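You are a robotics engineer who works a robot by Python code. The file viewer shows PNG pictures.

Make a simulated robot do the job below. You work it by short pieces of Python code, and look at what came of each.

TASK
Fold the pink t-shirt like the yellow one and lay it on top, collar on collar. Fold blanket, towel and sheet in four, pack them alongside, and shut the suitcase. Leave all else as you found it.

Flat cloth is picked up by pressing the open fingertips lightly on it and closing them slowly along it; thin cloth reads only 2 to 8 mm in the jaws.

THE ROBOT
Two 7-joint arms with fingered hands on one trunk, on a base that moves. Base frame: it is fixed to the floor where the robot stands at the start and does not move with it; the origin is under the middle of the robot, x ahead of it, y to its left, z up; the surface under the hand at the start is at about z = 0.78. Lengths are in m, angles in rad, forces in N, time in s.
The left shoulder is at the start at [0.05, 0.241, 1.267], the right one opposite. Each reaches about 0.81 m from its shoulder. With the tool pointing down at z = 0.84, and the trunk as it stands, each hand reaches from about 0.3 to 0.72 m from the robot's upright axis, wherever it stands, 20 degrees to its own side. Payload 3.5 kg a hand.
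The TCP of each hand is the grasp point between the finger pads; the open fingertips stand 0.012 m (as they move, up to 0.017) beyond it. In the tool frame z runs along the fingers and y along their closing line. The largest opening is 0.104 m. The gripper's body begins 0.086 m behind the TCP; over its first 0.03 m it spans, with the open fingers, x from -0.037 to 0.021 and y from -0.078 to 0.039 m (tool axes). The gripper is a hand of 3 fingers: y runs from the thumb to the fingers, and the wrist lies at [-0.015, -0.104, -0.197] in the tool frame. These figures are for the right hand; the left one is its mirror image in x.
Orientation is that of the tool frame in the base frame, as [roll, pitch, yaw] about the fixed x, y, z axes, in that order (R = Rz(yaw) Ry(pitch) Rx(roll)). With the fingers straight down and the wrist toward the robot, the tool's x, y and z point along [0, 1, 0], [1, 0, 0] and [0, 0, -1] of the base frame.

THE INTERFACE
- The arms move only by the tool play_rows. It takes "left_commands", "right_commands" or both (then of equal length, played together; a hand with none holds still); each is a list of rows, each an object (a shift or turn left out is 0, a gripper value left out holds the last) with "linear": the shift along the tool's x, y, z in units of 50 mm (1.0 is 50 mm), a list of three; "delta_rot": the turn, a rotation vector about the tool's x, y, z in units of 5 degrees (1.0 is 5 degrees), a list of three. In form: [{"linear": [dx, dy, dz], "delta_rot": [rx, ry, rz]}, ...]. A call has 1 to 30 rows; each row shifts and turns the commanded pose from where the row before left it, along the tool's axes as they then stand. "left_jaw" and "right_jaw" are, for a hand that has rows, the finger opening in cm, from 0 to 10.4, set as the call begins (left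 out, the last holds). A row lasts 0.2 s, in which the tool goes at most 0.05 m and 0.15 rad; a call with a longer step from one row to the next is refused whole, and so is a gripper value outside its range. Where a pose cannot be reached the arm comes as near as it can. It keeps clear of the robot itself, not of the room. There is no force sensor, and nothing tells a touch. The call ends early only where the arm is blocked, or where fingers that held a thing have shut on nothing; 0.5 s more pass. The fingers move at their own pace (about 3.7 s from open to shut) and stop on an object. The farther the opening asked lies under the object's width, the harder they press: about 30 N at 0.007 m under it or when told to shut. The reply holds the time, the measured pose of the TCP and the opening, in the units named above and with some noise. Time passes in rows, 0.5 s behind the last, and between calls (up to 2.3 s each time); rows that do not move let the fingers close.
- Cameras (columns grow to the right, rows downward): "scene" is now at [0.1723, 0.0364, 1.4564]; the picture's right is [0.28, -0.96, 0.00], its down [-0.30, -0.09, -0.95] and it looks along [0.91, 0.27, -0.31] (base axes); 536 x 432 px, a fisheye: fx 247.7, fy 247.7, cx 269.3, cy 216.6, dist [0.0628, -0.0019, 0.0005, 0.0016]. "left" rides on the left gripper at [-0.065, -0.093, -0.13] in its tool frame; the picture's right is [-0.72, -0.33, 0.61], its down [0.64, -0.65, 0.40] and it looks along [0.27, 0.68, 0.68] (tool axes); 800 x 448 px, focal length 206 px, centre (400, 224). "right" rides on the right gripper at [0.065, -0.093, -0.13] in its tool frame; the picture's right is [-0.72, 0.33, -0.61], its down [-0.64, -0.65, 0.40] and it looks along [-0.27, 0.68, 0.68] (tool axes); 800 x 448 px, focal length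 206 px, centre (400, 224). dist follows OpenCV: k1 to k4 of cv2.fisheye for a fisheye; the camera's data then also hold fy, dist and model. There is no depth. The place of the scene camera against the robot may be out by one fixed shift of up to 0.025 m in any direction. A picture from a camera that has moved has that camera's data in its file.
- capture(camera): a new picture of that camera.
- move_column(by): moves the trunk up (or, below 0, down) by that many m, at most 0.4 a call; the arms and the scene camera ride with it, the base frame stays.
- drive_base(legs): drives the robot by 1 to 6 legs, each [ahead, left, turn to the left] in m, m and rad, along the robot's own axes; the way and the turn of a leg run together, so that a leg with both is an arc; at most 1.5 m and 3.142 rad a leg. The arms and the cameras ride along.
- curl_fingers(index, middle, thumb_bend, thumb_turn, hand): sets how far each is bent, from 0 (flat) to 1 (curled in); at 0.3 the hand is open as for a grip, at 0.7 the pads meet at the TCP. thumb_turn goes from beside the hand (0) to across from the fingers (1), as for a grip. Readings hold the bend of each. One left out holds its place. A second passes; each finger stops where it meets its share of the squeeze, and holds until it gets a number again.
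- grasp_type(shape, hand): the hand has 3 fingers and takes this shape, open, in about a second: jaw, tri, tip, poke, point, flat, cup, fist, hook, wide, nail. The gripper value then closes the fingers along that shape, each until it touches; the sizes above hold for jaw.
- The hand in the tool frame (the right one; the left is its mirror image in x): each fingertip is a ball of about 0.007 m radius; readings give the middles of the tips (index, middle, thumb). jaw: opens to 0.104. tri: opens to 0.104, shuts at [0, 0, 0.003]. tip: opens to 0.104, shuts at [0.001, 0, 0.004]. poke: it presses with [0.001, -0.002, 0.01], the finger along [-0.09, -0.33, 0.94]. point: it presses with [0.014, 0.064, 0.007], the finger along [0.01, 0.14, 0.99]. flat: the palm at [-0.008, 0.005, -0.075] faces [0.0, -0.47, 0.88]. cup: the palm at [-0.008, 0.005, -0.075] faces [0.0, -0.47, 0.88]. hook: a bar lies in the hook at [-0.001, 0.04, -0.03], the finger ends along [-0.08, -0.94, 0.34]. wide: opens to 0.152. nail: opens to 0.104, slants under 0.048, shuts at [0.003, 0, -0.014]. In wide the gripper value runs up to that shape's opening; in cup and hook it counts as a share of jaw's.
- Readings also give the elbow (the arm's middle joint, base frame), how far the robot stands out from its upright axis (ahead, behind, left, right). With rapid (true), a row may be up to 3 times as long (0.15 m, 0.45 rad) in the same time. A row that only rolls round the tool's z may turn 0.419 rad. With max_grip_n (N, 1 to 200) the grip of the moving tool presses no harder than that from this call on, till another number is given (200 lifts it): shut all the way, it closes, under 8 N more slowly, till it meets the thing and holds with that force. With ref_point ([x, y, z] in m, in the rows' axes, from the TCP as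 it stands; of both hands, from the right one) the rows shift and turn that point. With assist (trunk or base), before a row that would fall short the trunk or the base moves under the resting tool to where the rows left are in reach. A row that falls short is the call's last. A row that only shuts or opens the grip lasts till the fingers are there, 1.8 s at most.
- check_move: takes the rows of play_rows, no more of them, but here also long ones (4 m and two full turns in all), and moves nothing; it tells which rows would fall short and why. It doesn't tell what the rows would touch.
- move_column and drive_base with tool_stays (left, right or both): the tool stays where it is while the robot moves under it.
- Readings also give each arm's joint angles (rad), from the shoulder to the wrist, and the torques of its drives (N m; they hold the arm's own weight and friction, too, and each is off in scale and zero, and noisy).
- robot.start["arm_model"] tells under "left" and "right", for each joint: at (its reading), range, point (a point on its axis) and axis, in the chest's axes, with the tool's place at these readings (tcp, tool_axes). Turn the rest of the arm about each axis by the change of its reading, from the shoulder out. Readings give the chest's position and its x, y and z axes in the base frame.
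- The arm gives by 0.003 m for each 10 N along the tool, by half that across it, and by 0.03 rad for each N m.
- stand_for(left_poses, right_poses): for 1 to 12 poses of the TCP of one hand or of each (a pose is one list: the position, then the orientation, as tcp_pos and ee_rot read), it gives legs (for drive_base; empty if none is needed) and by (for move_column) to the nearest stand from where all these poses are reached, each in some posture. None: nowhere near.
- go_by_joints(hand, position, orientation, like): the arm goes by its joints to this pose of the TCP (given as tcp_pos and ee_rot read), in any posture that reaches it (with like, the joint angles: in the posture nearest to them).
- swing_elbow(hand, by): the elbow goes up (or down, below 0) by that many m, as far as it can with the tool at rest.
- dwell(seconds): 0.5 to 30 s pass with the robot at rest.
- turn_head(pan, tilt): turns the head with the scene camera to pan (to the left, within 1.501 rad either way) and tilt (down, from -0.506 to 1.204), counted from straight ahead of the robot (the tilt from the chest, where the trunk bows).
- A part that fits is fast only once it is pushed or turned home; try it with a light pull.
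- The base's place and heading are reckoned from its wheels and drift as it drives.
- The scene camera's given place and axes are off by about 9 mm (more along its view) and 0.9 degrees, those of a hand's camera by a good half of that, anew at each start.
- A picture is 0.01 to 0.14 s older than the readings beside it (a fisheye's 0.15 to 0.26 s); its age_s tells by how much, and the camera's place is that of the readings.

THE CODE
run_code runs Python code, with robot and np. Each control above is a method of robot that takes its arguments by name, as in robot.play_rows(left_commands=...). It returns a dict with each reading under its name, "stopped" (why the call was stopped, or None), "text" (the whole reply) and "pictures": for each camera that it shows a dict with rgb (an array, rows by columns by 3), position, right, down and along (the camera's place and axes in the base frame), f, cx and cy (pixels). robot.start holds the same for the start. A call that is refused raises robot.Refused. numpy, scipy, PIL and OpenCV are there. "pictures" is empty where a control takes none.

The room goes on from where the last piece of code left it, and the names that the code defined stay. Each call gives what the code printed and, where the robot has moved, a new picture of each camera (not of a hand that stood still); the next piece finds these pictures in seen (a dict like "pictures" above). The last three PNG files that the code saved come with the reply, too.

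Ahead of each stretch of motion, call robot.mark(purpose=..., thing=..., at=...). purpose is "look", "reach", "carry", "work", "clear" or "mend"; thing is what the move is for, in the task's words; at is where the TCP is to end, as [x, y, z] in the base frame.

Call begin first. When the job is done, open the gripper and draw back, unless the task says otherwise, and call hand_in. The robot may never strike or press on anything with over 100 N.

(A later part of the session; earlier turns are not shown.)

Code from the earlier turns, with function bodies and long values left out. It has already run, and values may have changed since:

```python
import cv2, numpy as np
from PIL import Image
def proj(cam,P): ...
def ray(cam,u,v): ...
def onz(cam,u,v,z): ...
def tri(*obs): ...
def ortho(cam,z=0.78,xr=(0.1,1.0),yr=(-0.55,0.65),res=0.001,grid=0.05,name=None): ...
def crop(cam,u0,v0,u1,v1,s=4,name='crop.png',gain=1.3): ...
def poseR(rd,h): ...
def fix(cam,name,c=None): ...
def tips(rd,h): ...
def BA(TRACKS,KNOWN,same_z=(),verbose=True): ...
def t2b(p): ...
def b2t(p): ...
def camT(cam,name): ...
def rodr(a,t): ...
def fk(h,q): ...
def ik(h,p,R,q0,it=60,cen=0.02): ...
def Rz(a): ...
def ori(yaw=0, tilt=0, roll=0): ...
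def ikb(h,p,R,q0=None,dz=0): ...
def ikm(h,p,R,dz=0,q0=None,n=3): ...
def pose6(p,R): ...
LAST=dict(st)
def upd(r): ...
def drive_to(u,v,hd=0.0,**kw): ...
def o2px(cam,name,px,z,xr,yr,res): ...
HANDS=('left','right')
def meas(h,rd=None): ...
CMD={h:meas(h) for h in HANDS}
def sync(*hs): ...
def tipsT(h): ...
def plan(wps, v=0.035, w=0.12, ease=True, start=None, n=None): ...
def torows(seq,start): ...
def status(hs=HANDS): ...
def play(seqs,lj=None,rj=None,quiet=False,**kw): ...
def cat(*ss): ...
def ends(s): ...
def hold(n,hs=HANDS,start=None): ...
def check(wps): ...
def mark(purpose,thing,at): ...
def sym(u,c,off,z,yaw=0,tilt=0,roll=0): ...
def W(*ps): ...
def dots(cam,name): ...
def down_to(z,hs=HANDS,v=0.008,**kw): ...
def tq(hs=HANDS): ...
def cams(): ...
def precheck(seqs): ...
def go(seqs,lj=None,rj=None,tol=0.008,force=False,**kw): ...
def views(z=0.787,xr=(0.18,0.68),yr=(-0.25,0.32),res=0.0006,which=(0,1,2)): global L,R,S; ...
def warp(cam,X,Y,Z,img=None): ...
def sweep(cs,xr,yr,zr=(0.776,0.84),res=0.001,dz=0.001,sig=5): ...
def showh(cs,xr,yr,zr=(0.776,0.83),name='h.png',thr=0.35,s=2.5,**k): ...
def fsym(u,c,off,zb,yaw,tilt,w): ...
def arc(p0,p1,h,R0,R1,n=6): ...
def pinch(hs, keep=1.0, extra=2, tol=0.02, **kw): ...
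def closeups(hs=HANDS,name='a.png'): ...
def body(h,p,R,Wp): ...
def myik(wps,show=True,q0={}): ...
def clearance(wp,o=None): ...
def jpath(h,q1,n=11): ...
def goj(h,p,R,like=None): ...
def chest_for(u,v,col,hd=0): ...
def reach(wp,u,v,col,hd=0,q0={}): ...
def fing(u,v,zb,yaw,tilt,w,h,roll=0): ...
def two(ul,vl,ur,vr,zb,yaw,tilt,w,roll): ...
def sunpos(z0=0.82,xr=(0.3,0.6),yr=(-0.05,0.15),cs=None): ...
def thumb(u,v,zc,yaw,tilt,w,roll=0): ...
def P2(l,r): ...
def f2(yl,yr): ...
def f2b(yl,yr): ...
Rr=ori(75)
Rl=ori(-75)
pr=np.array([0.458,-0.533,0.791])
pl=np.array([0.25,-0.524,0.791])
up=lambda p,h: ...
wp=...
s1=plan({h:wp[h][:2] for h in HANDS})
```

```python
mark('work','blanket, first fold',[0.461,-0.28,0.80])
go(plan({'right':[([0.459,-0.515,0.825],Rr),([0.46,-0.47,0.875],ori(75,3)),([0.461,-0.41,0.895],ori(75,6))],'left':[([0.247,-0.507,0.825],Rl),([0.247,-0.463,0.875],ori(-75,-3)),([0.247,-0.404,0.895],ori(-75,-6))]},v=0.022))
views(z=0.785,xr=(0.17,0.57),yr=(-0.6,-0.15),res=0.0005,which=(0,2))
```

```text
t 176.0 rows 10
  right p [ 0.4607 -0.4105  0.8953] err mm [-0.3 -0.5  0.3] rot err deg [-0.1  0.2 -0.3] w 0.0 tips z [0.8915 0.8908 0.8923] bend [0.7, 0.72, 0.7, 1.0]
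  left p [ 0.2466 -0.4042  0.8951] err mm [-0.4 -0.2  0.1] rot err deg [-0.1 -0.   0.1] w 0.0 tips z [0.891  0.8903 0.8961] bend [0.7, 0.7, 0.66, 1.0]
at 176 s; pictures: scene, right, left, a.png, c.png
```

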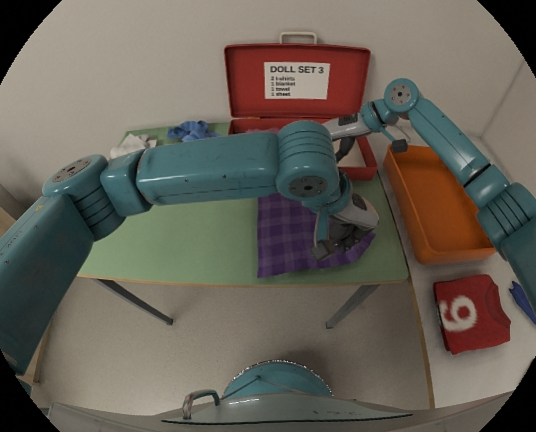

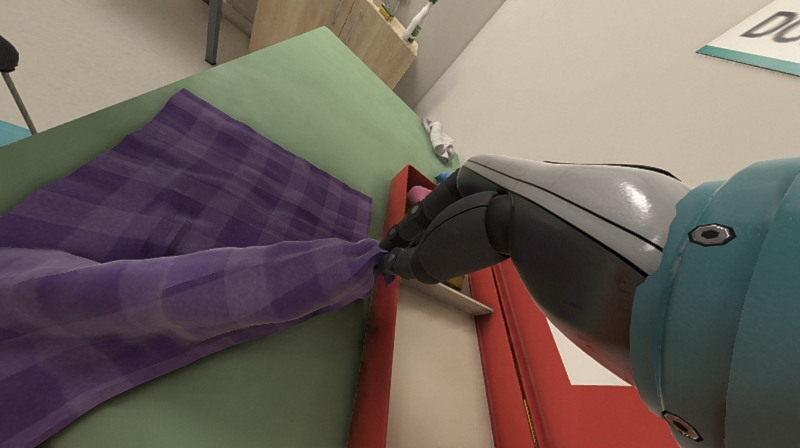

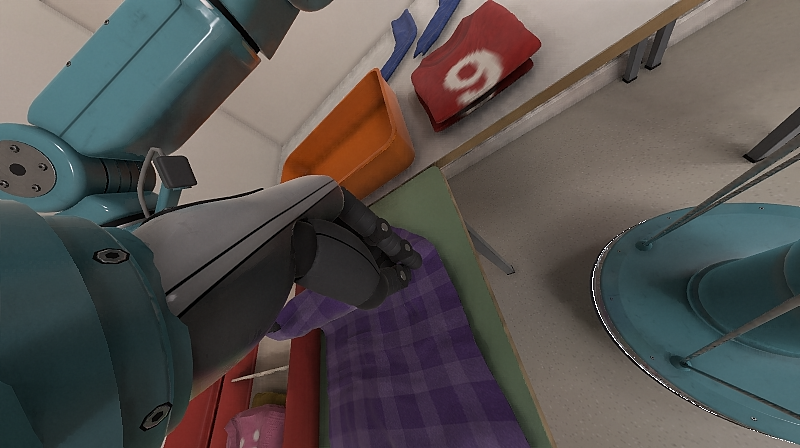

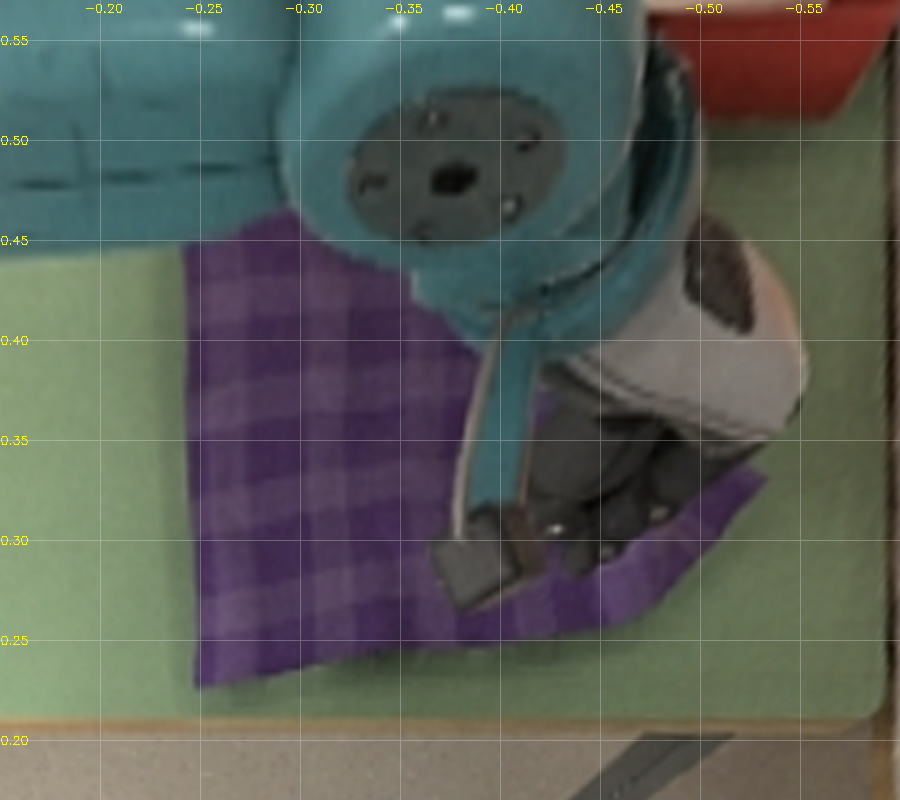

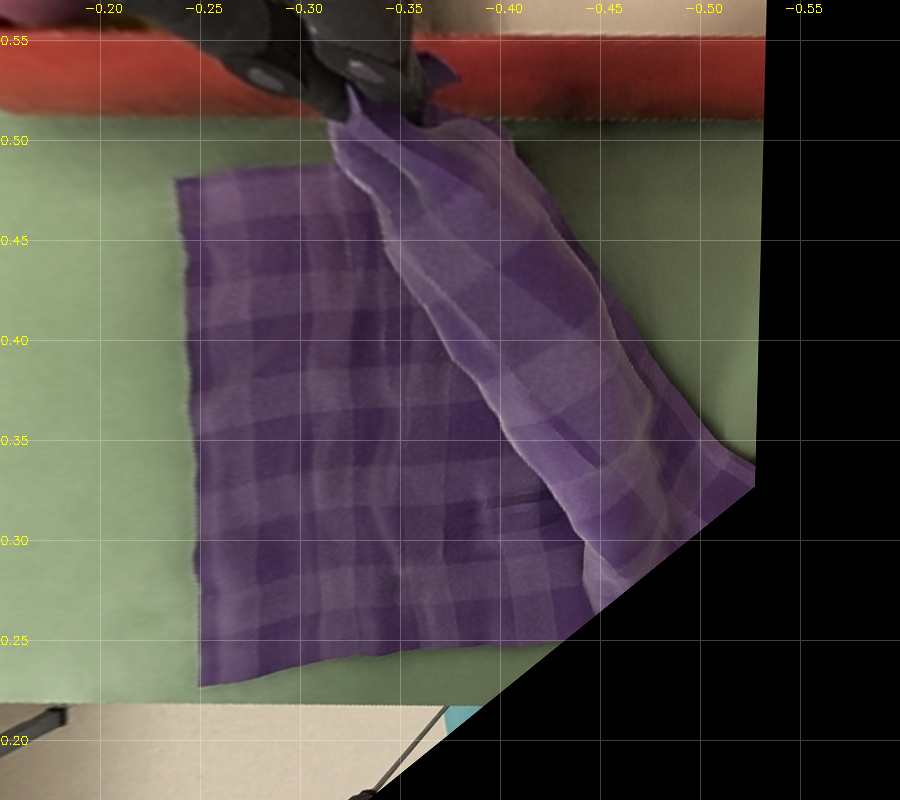

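```python
Rl2=ori(-85)
wp={'left':[([0.29,-0.47,0.88],Rl2),([0.325,-0.50,0.83],Rl2),([0.328,-0.50,0.791],Rl2),([0.30,-0.48,0.84],Rl2),([0.255,-0.41,0.895],ori(-80,-6))],'right':[CMD['right']]*5}
clearance(wp); check({'left':wp['left']})
mark('mend','blanket, near corner',[0.328,-0.50,0.791])
go(plan({'left':[([0.28,-0.46,0.885],Rl2),([0.31,-0.495,0.85],Rl2)]},v=0.025),lj=4.5)
views(z=0.785,xr=(0.2,0.45),yr=(-0.6,-0.35),res=0.0003,which=(1,2))
```

```text
clear [0.021 0.008 0.033 0.028 0.066] 35 35 35 35 35 | ik err 0.0 | margin [0.35 0.16 0.11 0.29 0.52]
every row is in reach
left fingertips at the last pose, as now bent (base frame): [[0.39, -0.279, 0.891], [0.411, -0.27, 0.89], [0.399, -0.268, 0.897]]
t 178.2 rows 8
  left p [ 0.3095 -0.4953  0.8503] err mm [-0.5 -0.3  0.3] rot err deg [0.1 0.  0.1] w 0.045 tips z [0.8464 0.8458 0.8481] bend [0.52, 0.53, 0.53, 1.0]
at 178 s; pictures: scene, left, b.png, c.png
```

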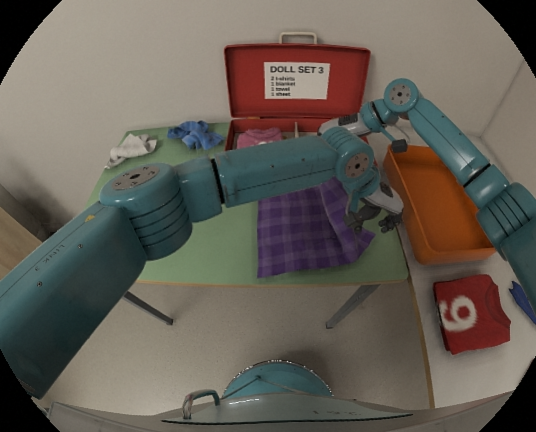

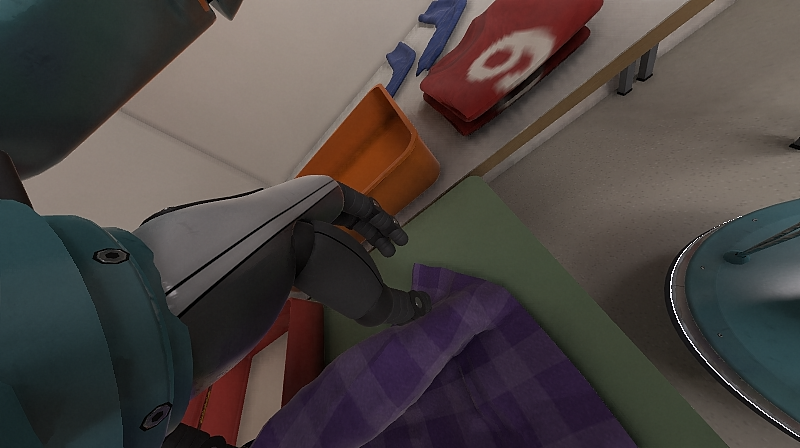

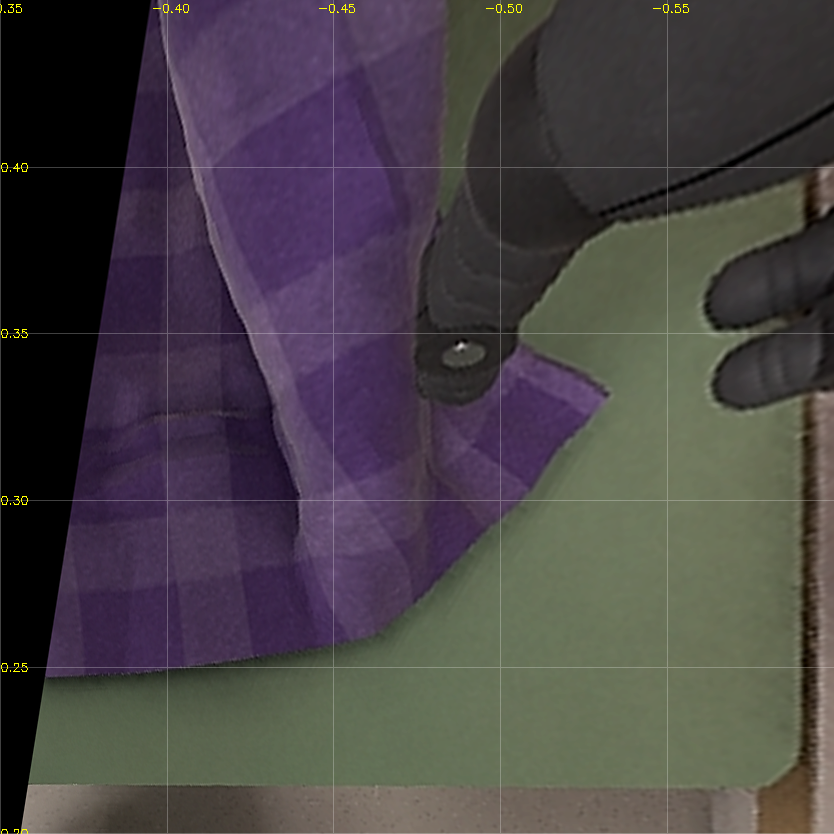

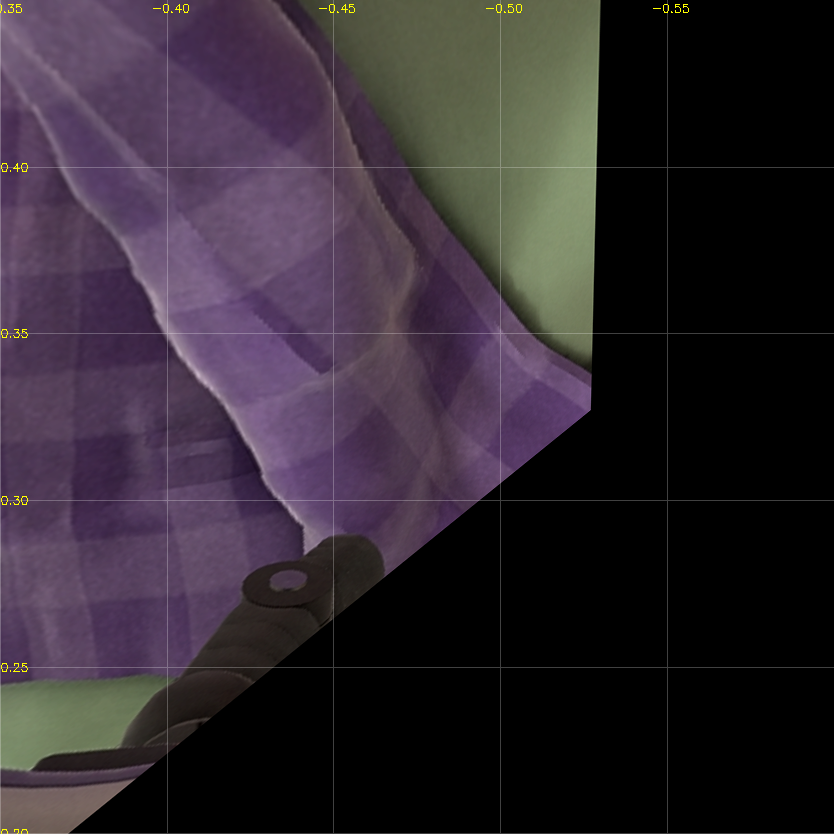

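```python
go(plan({'left':[([0.323,-0.498,0.82],Rl2),([0.323,-0.498,0.791],Rl2)]},v=0.011))
pinch(['left'],keep=0.0); closeups(['left']); print(LAST['left_fingertips'])
```

```text
t 180.0 rows 8
  left p [ 0.3224 -0.4985  0.7922] err mm [-0.6 -0.5  1.2] rot err deg [ 0.1 -0.1  0.1] w 0.045 tips z [0.7882 0.7889 0.7901] bend [0.52, 0.53, 0.53, 1.0]
t 184.2 rows 10
  left p [ 0.3221 -0.4986  0.793 ] err mm [-0.9 -0.6  2. ] rot err deg [ 0.1 -0.1  0.1] w 0.0 tips z [0.7895 0.7893 0.7889] bend [0.7, 0.71, 0.7, 1.0]
[[-0.0023, 0.0035, 0.0035], [0.0117, 0.0046, 0.0037], [0.0034, -0.0096, 0.0041]]
at 184 s; pictures: scene, left, a.png
```

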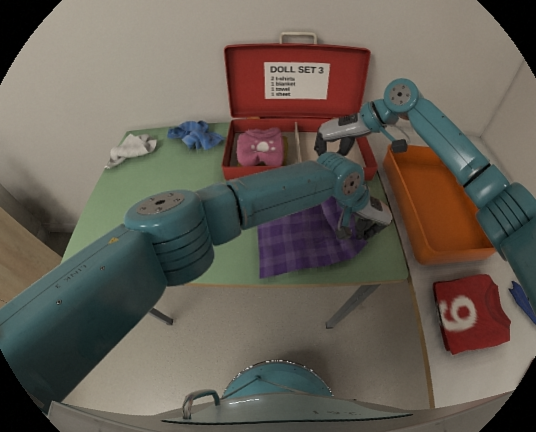

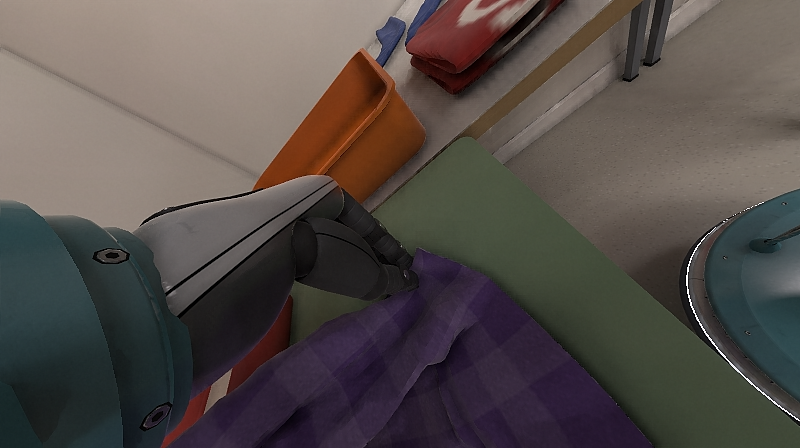

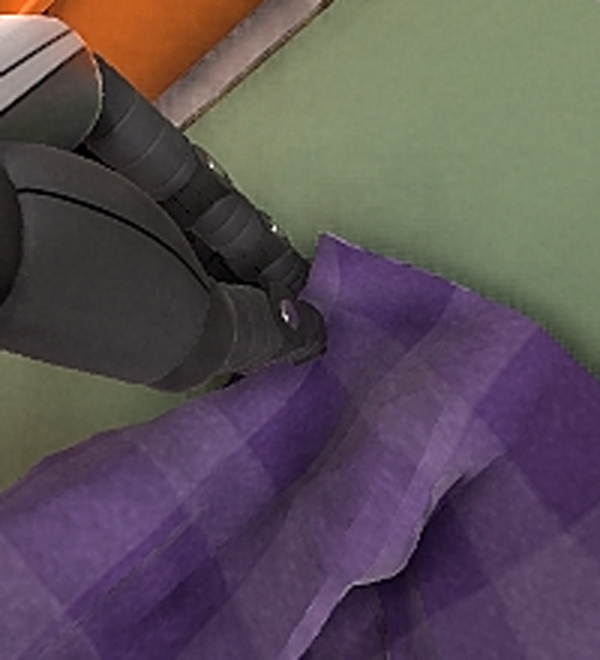

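```python
mark('work','blanket, first fold',[0.463,-0.273,0.80])
wp={'left':[([0.30,-0.485,0.835],ori(-82)),([0.266,-0.43,0.882],ori(-72,-4)),([0.263,-0.37,0.878],ori(-65,-8)),([0.263,-0.325,0.848],ori(-60,-12))],
    'right':[([0.461,-0.41,0.895],ori(75,6)),([0.461,-0.41,0.895],ori(75,6)),([0.462,-0.35,0.885],ori(75,10)),([0.463,-0.305,0.85],ori(75,13))]}
clearance(wp); go(plan(wp,v=0.02))
views(z=0.787,xr=(0.17,0.57),yr=(-0.55,-0.15),res=0.0005,which=(0,1,2))
```

```text
clear [0.029 0.051 0.047 0.042] 35 35 35 35 | ik err 0.0 | margin [0.28 0.47 0.62 0.62]
t 187.7 rows 15
  left p [ 0.2634 -0.3253  0.8481] err mm [ 0.4 -0.3  0.1] rot err deg [-0.1 -0.1  0.2] w 0.0 tips z [0.844  0.8435 0.8466] bend [0.69, 0.71, 0.7, 1.0]
  right p [ 0.4628 -0.3051  0.85  ] err mm [-0.2 -0.1  0. ] rot err deg [-0.3 -0.  -0.1] w 0.0 tips z [0.8464 0.8455 0.845 ] bend [0.7, 0.72, 0.7, 1.0]
at 188 s; pictures: scene, right, left, a.png, b.png, c.png
```

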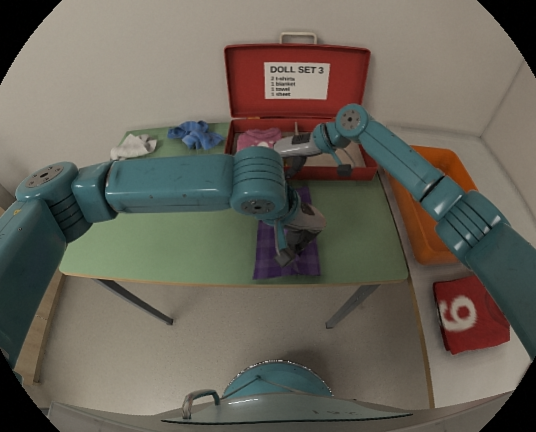

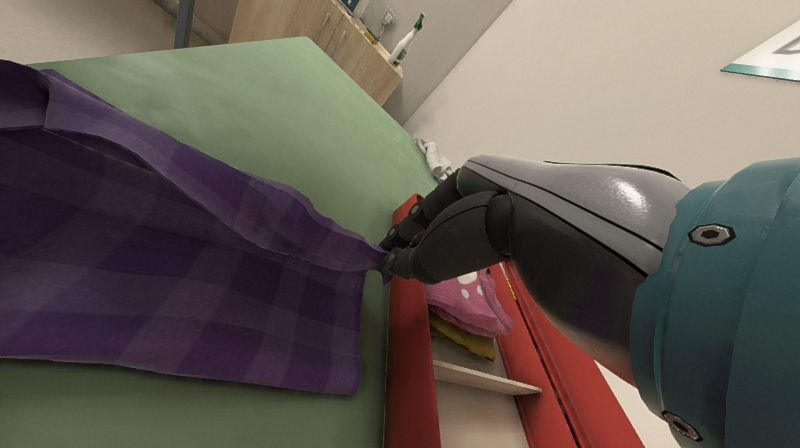

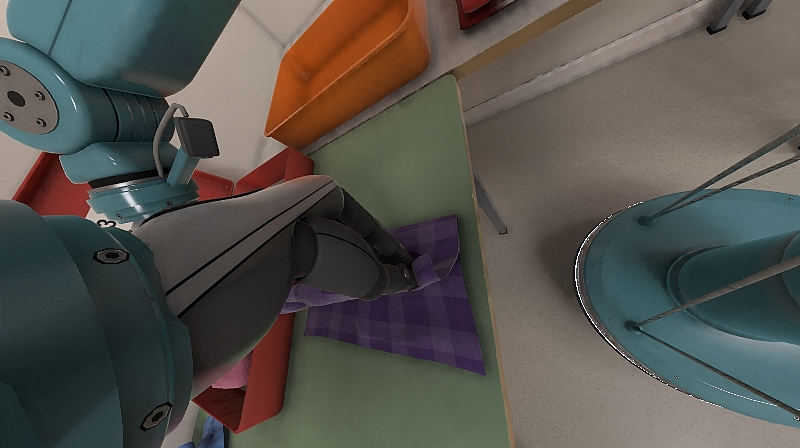

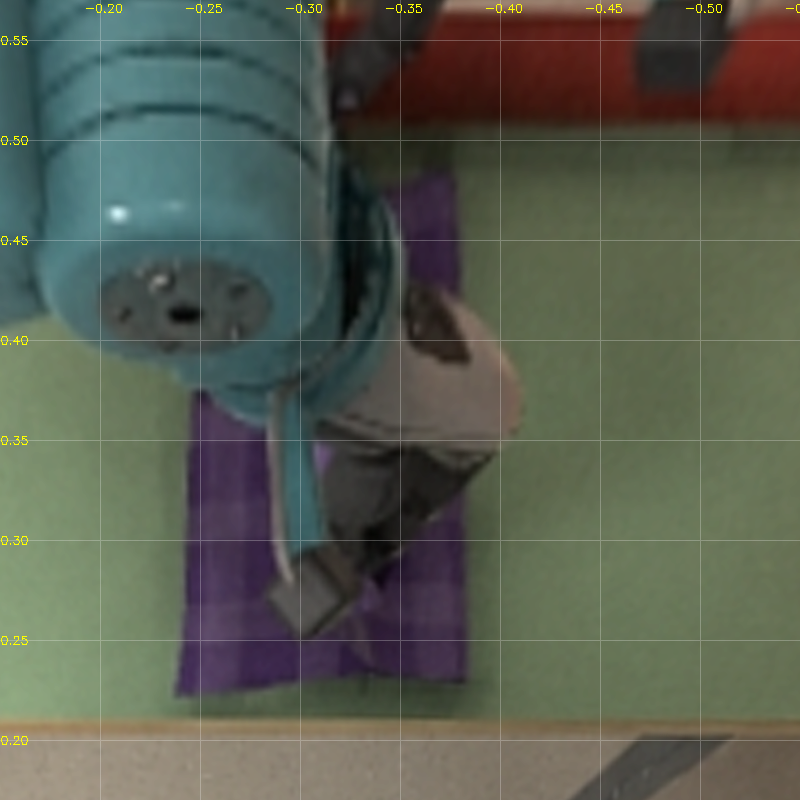

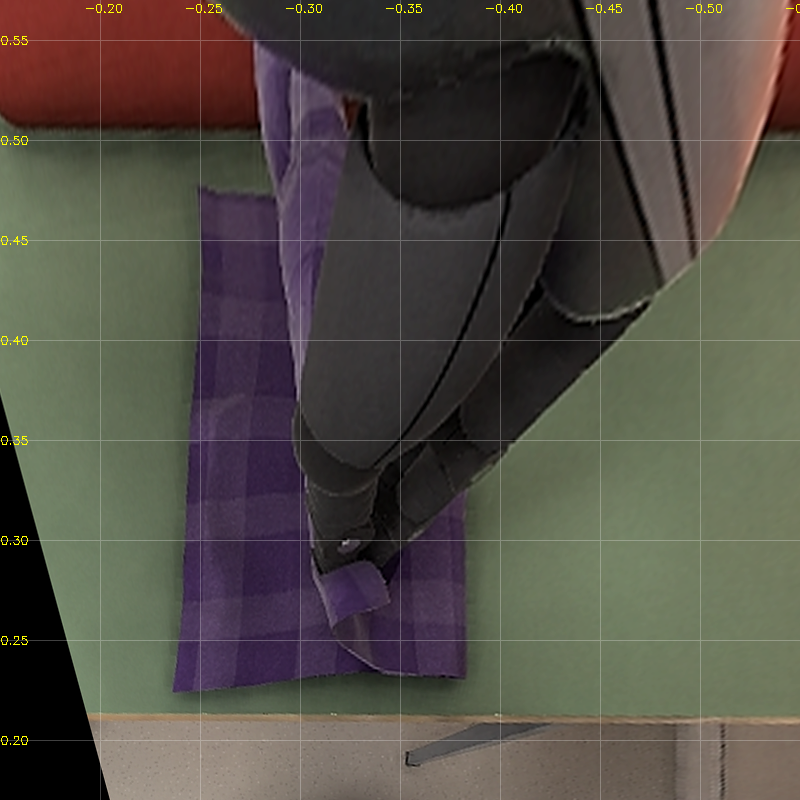

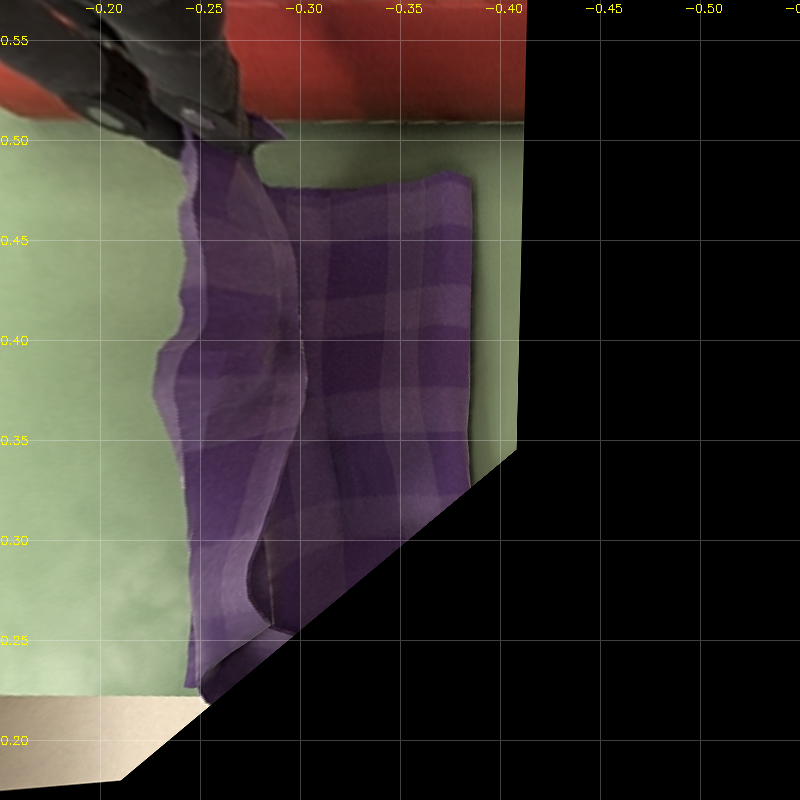

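```python
def LR(l,r): return {'left':l,'right':r}
Rl3=ori(-62,-6); Rr3=ori(75,8)
wp=W(LR(([0.263,-0.375,0.908],Rl3),([0.462,-0.385,0.915],Rr3)),LR(([0.262,-0.412,0.885],Rl3),([0.462,-0.422,0.893],Rr3)))
s1=plan(wp,v=0.02)
wp=W(LR(([0.261,-0.365,0.845],ori(-62,-10)),([0.463,-0.37,0.848],ori(75,12))),LR(([0.26,-0.305,0.802],ori(-62,-14)),([0.463,-0.302,0.802],ori(75,14))))
s2=plan(wp,v=0.018,start=ends(s1))
go(cat(s1,s2))
views(z=0.788,xr=(0.17,0.57),yr=(-0.55,-0.15),res=0.0005,which=(1,2))
```

```text
t 192.3 rows 21
  left p [ 0.2599 -0.3051  0.8028] err mm [-0.1 -0.1  0.8] rot err deg [-0.2 -0.1 -0. ] w 0.0 tips z [0.7986 0.7981 0.8016] bend [0.69, 0.71, 0.7, 1.0]
  right p [ 0.4624 -0.3018  0.8022] err mm [-0.6  0.2  0.2] rot err deg [-0.2  0.1 -0.1] w 0.0 tips z [0.7987 0.7976 0.797 ] bend [0.7, 0.72, 0.7, 1.0]
at 192 s; pictures: scene, right, left, b.png, c.png
```

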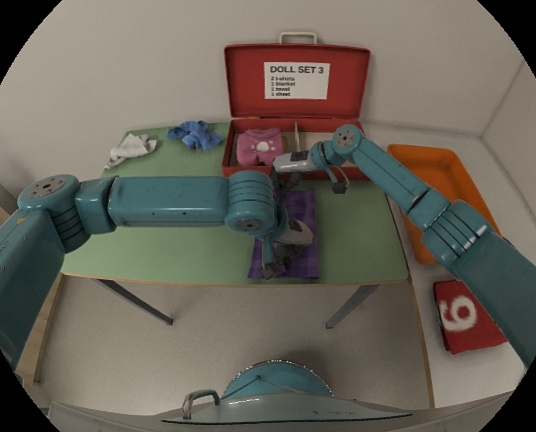

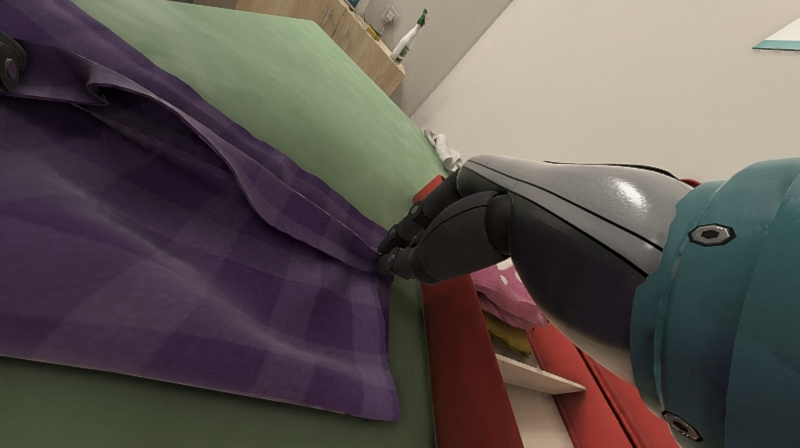

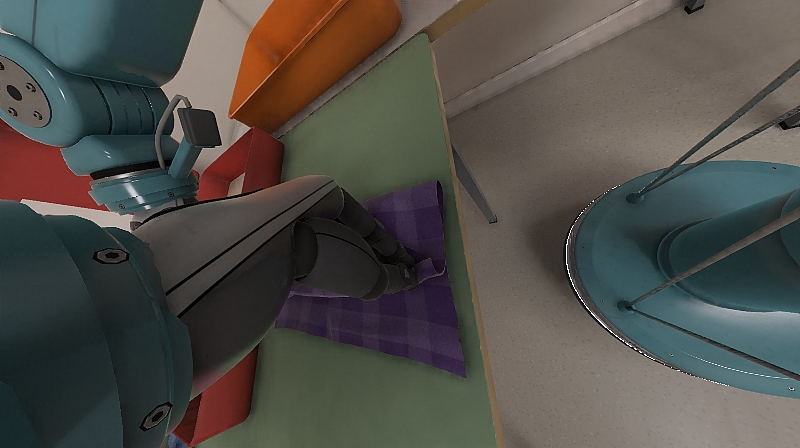

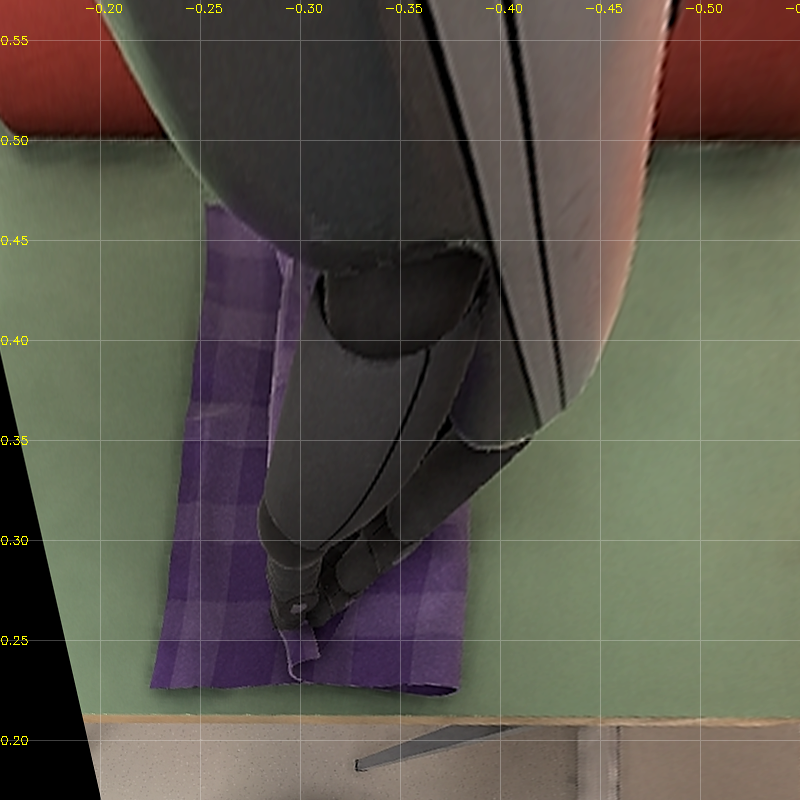

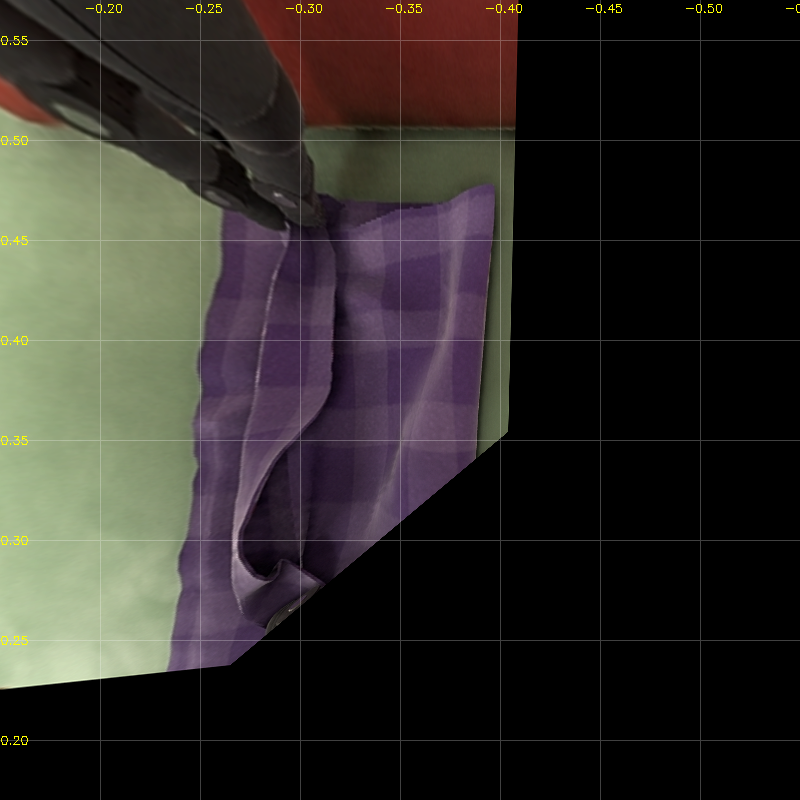

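```python
mark('clear','blanket',[0.463,-0.30,0.80])
go(plan(W(LR(([0.26,-0.303,0.805],ori(-65,-14)),([0.463,-0.30,0.805],ori(75,14)))),n=6,ease=False),lj=5,rj=5)
views(z=0.788,xr=(0.17,0.57),yr=(-0.55,-0.15),res=0.0005,which=(2,)); closeups(); print(tipsT('left'),tipsT('right'))
```

```text
t 193.7 rows 6
  left p [ 0.2599 -0.3034  0.805 ] err mm [-0.1 -0.4  0. ] rot err deg [-0.1  0.1  0.2] w 0.05 tips z [0.7937 0.7951 0.8098] bend [0.51, 0.51, 0.51, 1.0]
  right p [ 0.4631 -0.3007  0.8048] err mm [ 0.1 -0.7 -0.2] rot err deg [-0.2  0.1 -0.1] w 0.0497 tips z [0.8086 0.8082 0.7943] bend [0.51, 0.51, 0.52, 1.0]
[[ 0.26781397 -0.3328595   0.79365907]
 [ 0.28192507 -0.32526101  0.79508019]
 [ 0.24582083 -0.27374527  0.80982136]] [[ 0.46528639 -0.26835741  0.80858958]
 [ 0.4819715  -0.27254609  0.80815164]
 [ 0.45502793 -0.33117467  0.79429076]]
at 195 s; pictures: scene, right, left, c.png, a.png
```

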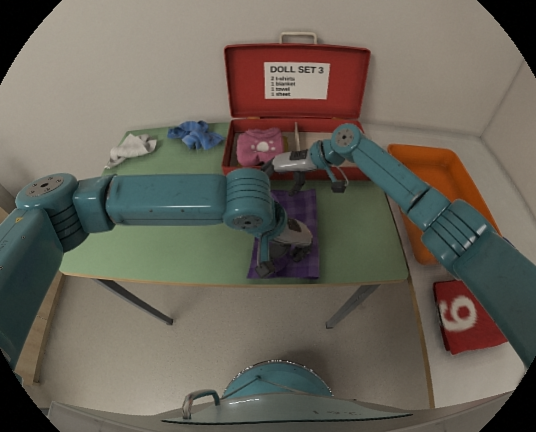

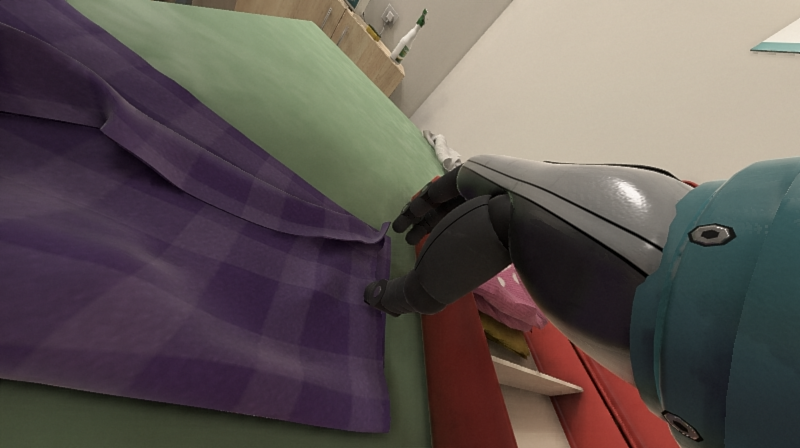

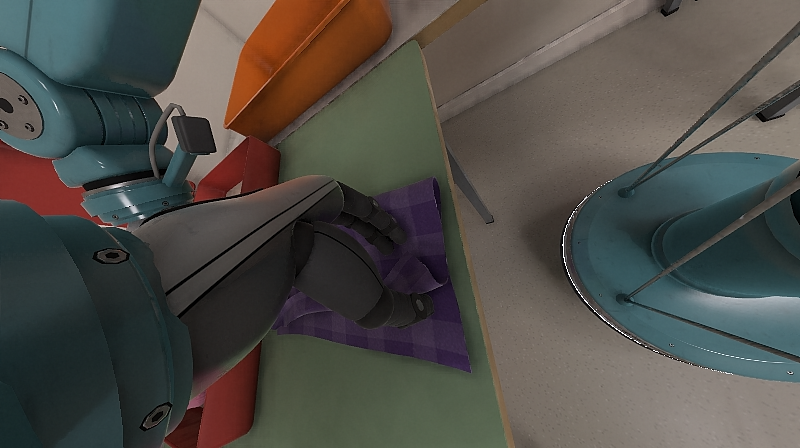

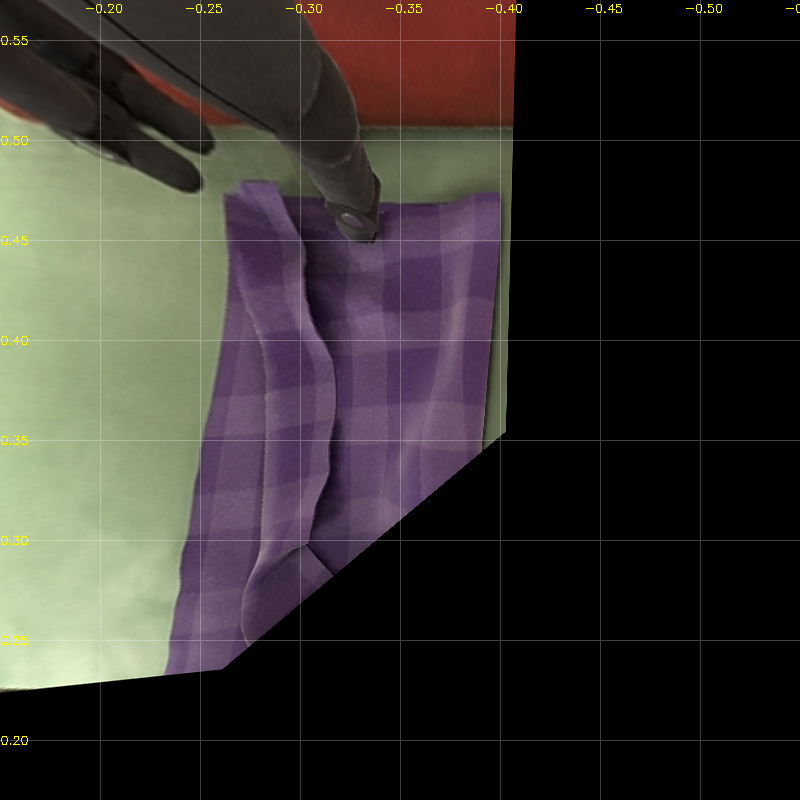

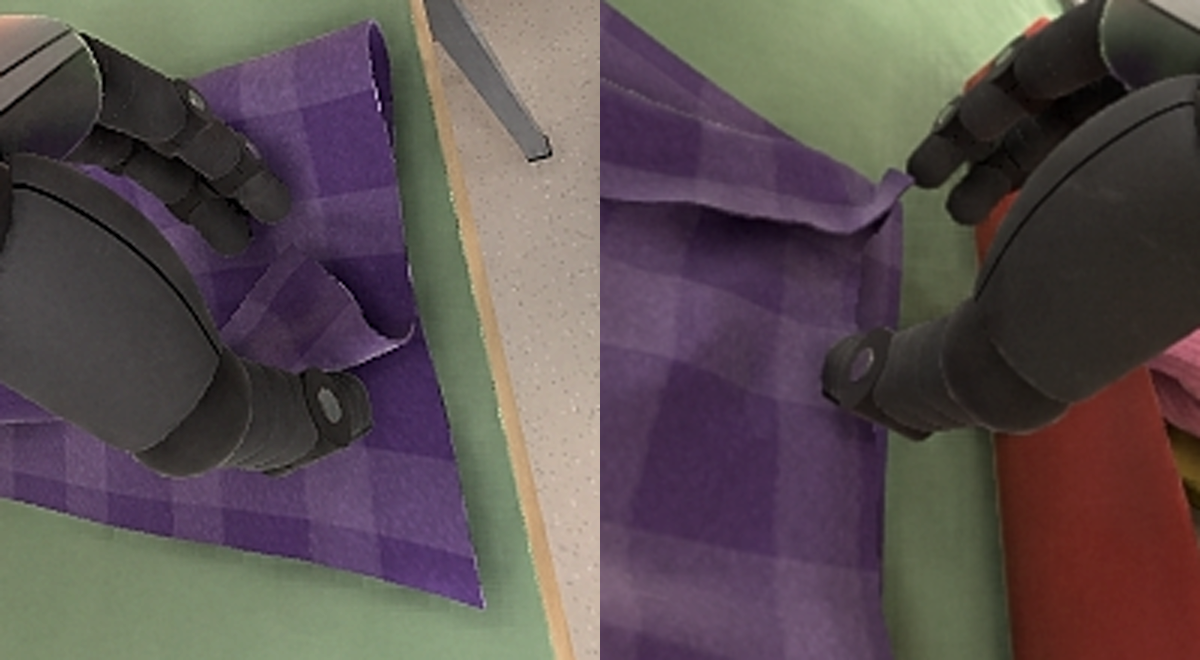

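```python
mark('work','blanket, smooth the edge',[0.45,-0.21,0.81])
l0,r0=CMD['left'][0],CMD['right'][0]; Rl3,Rr3=CMD['left'][1],CMD['right'][1]
wp=W(LR((l0+[-0.005,0.03,0.002],Rl3),(r0+[-0.012,0.025,0.002],Rr3)),LR((l0+[-0.018,0.095,0.001],Rl3),(r0+[-0.012,0.09,0.001],Rr3)),LR((l0+[-0.02,0.115,0.012],Rl3),(r0+[-0.012,0.11,0.012],Rr3)))
s1=plan(wp,v=0.014)
s2=plan(W(LR(([0.25,-0.175,0.86],ori(-55,-8)),([0.44,-0.20,0.87],ori(68,12))),LR(([0.28,-0.14,0.90],ori(-25,0)),([0.36,-0.42,0.92],ori(25,5)))),start=ends(s1))
go(cat(s1,s2),lj=None)
views(z=0.788,xr=(0.17,0.57),yr=(-0.55,-0.15),res=0.0005)
```

```text
t 199.6 rows 22
  left p [ 0.2803 -0.1405  0.8999] err mm [ 0.3 -0.5 -0.1] rot err deg [-0.1  0.   0.2] w 0.05 tips z [0.8961 0.8973 0.8967] bend [0.51, 0.51, 0.51, 1.0]
  right p [ 0.3589 -0.4201  0.92  ] err mm [-1.1 -0.1  0. ] rot err deg [ 0.3  0.1 -0.1] w 0.0497 tips z [0.9189 0.9184 0.9144] bend [0.51, 0.51, 0.52, 1.0]
at 200 s; pictures: scene, right, left, a.png, b.png, c.png
```

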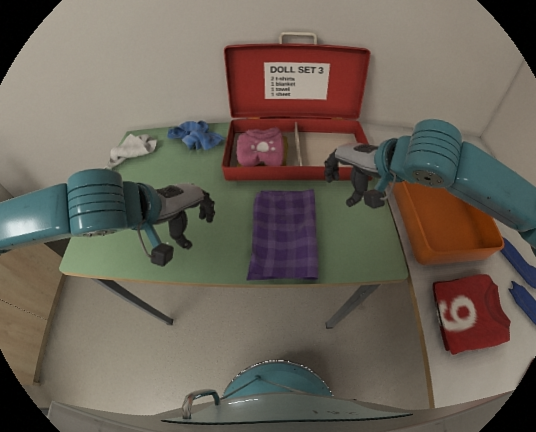

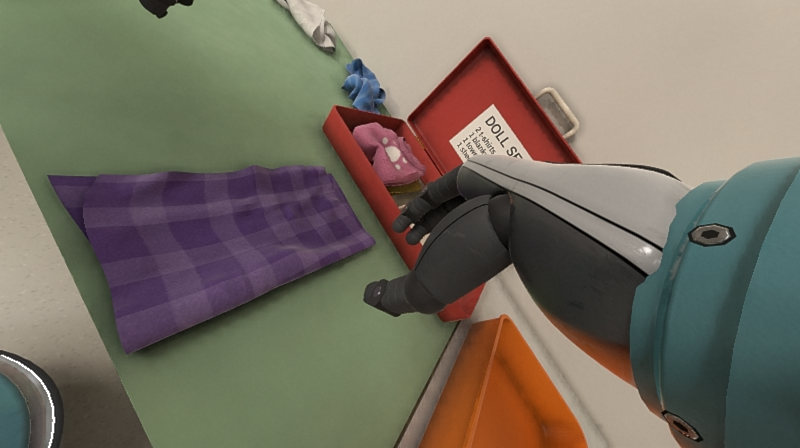

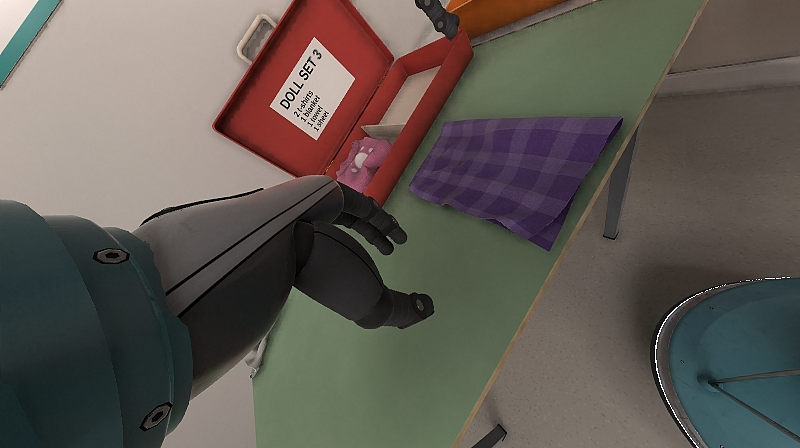

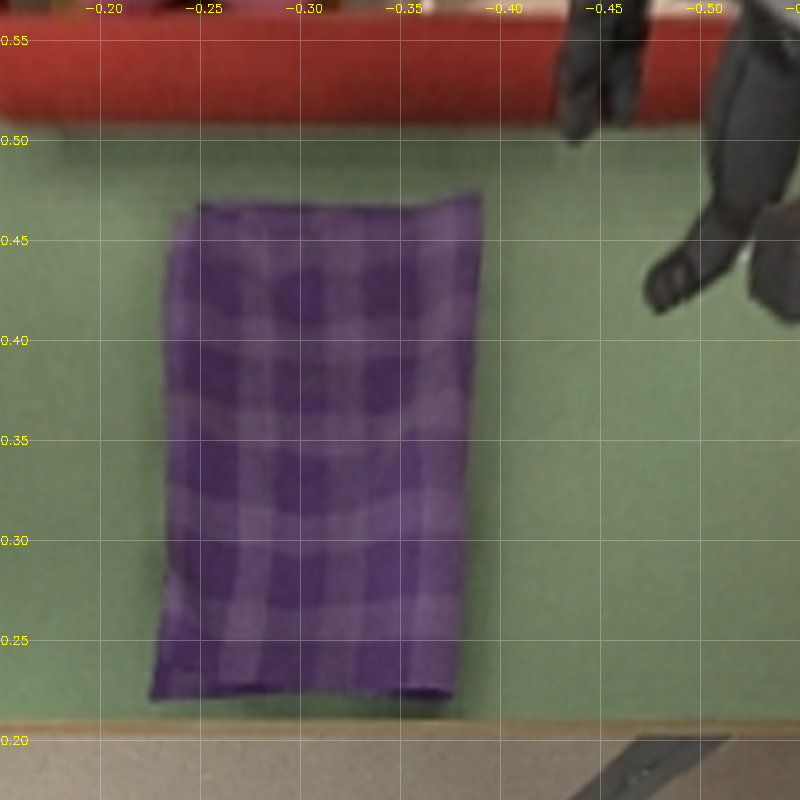

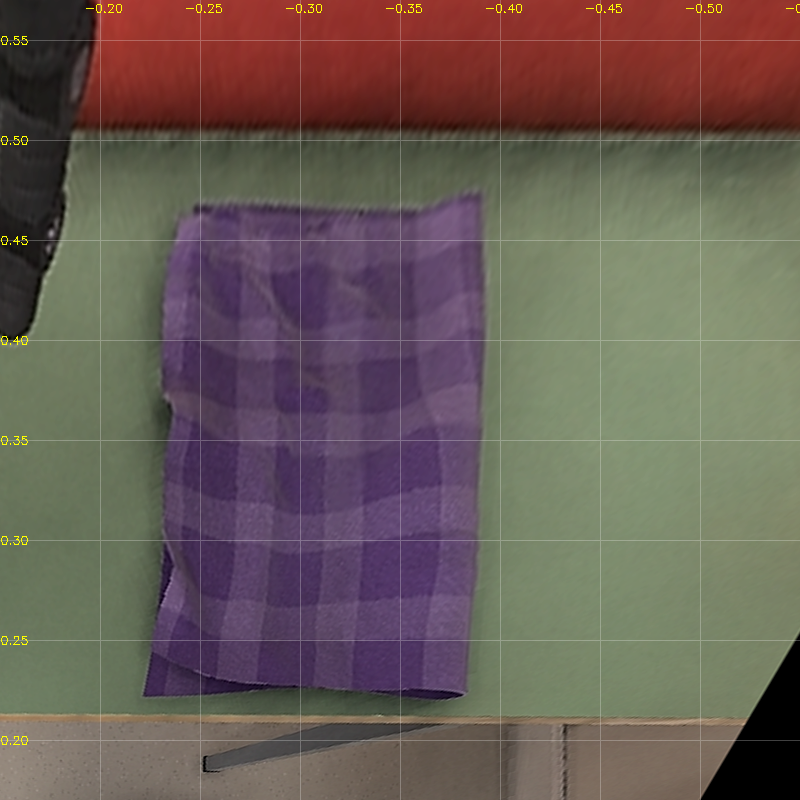

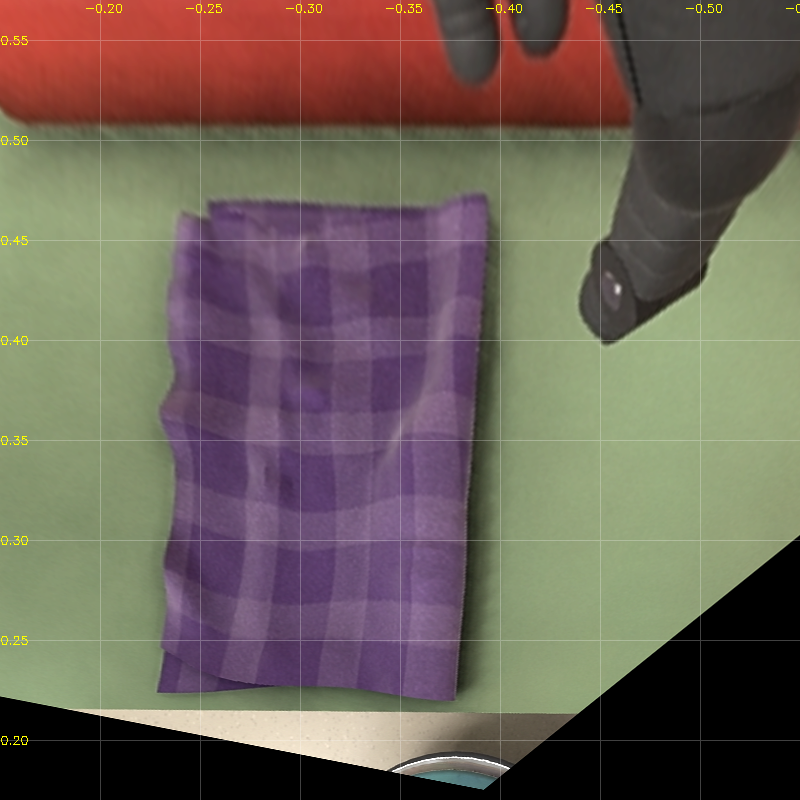

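```python
def edge_poses(ul,vl,ur,vr,yaw,tilt,roll,w=0.045,ue=0.213):
    A1=two(ul,vl,ur,vr,0.815,yaw,tilt,w,roll); A2=two(ul,vl,ur,vr,0.7805,yaw,tilt,w,roll)
    m=(ul+ur)/2-ue; A3=two(ul-0.45*m,vl,ur-0.45*m,vr,0.7805,yaw,tilt,w,roll); A4=two(ul-m,vl+0.002,ur-m,vr-0.002,0.7812,yaw,tilt,0,roll)
    return A1,A2,A3,A4
for tl in (20,15):
    A=edge_poses(0.26,-0.251,0.257,-0.357,22,tl,3); wp=W(*A); clearance(wp); check(wp)
```

```text
clear [0.069 0.069 0.069 0.057] 44 44 44 44 | ik err 0.0 | margin [0.14 0.24 0.2  0.17]
every row is in reach
left fingertips at the last pose, as now bent (base frame): [[0.319, -0.151, 0.798], [0.319, -0.134, 0.798], [0.258, -0.147, 0.776]]
right fingertips at the last pose, as now bent (base frame): [[0.347, -0.221, 0.797], [0.36, -0.233, 0.796], [0.309, -0.269, 0.775]]
clear [0.068 0.068 0.068 0.056] 55 55 55 55 | ik err 0.0 | margin [0.13 0.22 0.18 0.16]
every row is in reach
left fingertips at the last pose, as now bent (base frame): [[0.32, -0.151, 0.796], [0.32, -0.134, 0.796], [0.257, -0.147, 0.78]]
right fingertips at the last pose, as now bent (base frame): [[0.348, -0.221, 0.795], [0.36, -0.232, 0.794], [0.308, -0.27, 0.779]]
at 200 s; pictures: scene
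```

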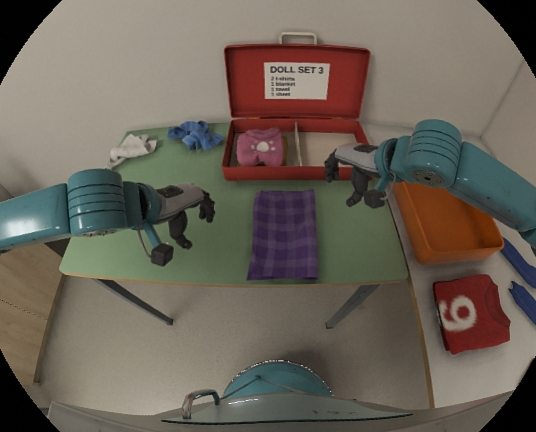

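```python
status()
```

```text
  left p [ 0.2803 -0.1405  0.8999] err mm [ 0.3 -0.5 -0.1] rot err deg [-0.1  0.   0.2] w 0.05 tips z [0.8961 0.8973 0.8967] bend [0.51, 0.51, 0.51, 1.0]
  right p [ 0.3589 -0.4201  0.92  ] err mm [-1.1 -0.1  0. ] rot err deg [ 0.3  0.1 -0.1] w 0.0497 tips z [0.9189 0.9184 0.9144] bend [0.51, 0.51, 0.52, 1.0]
at 200 s; pictures: none, as the robot has not moved
```

```python
S,L,R=cams()
Image.fromarray(cv2.resize(S['rgb'],None,fx=2,fy=2,interpolation=cv2.INTER_CUBIC)).save('a.png')
ortho(S,z=0.787,xr=(0.15,0.85),yr=(-0.65,0.35),res=0.001,name='b.png')
ortho(L,z=0.787,xr=(0.18,0.55),yr=(-0.5,-0.1),res=0.0005,name='c.png')
```

```text
at 200 s; pictures: a.png, b.png, c.png
```

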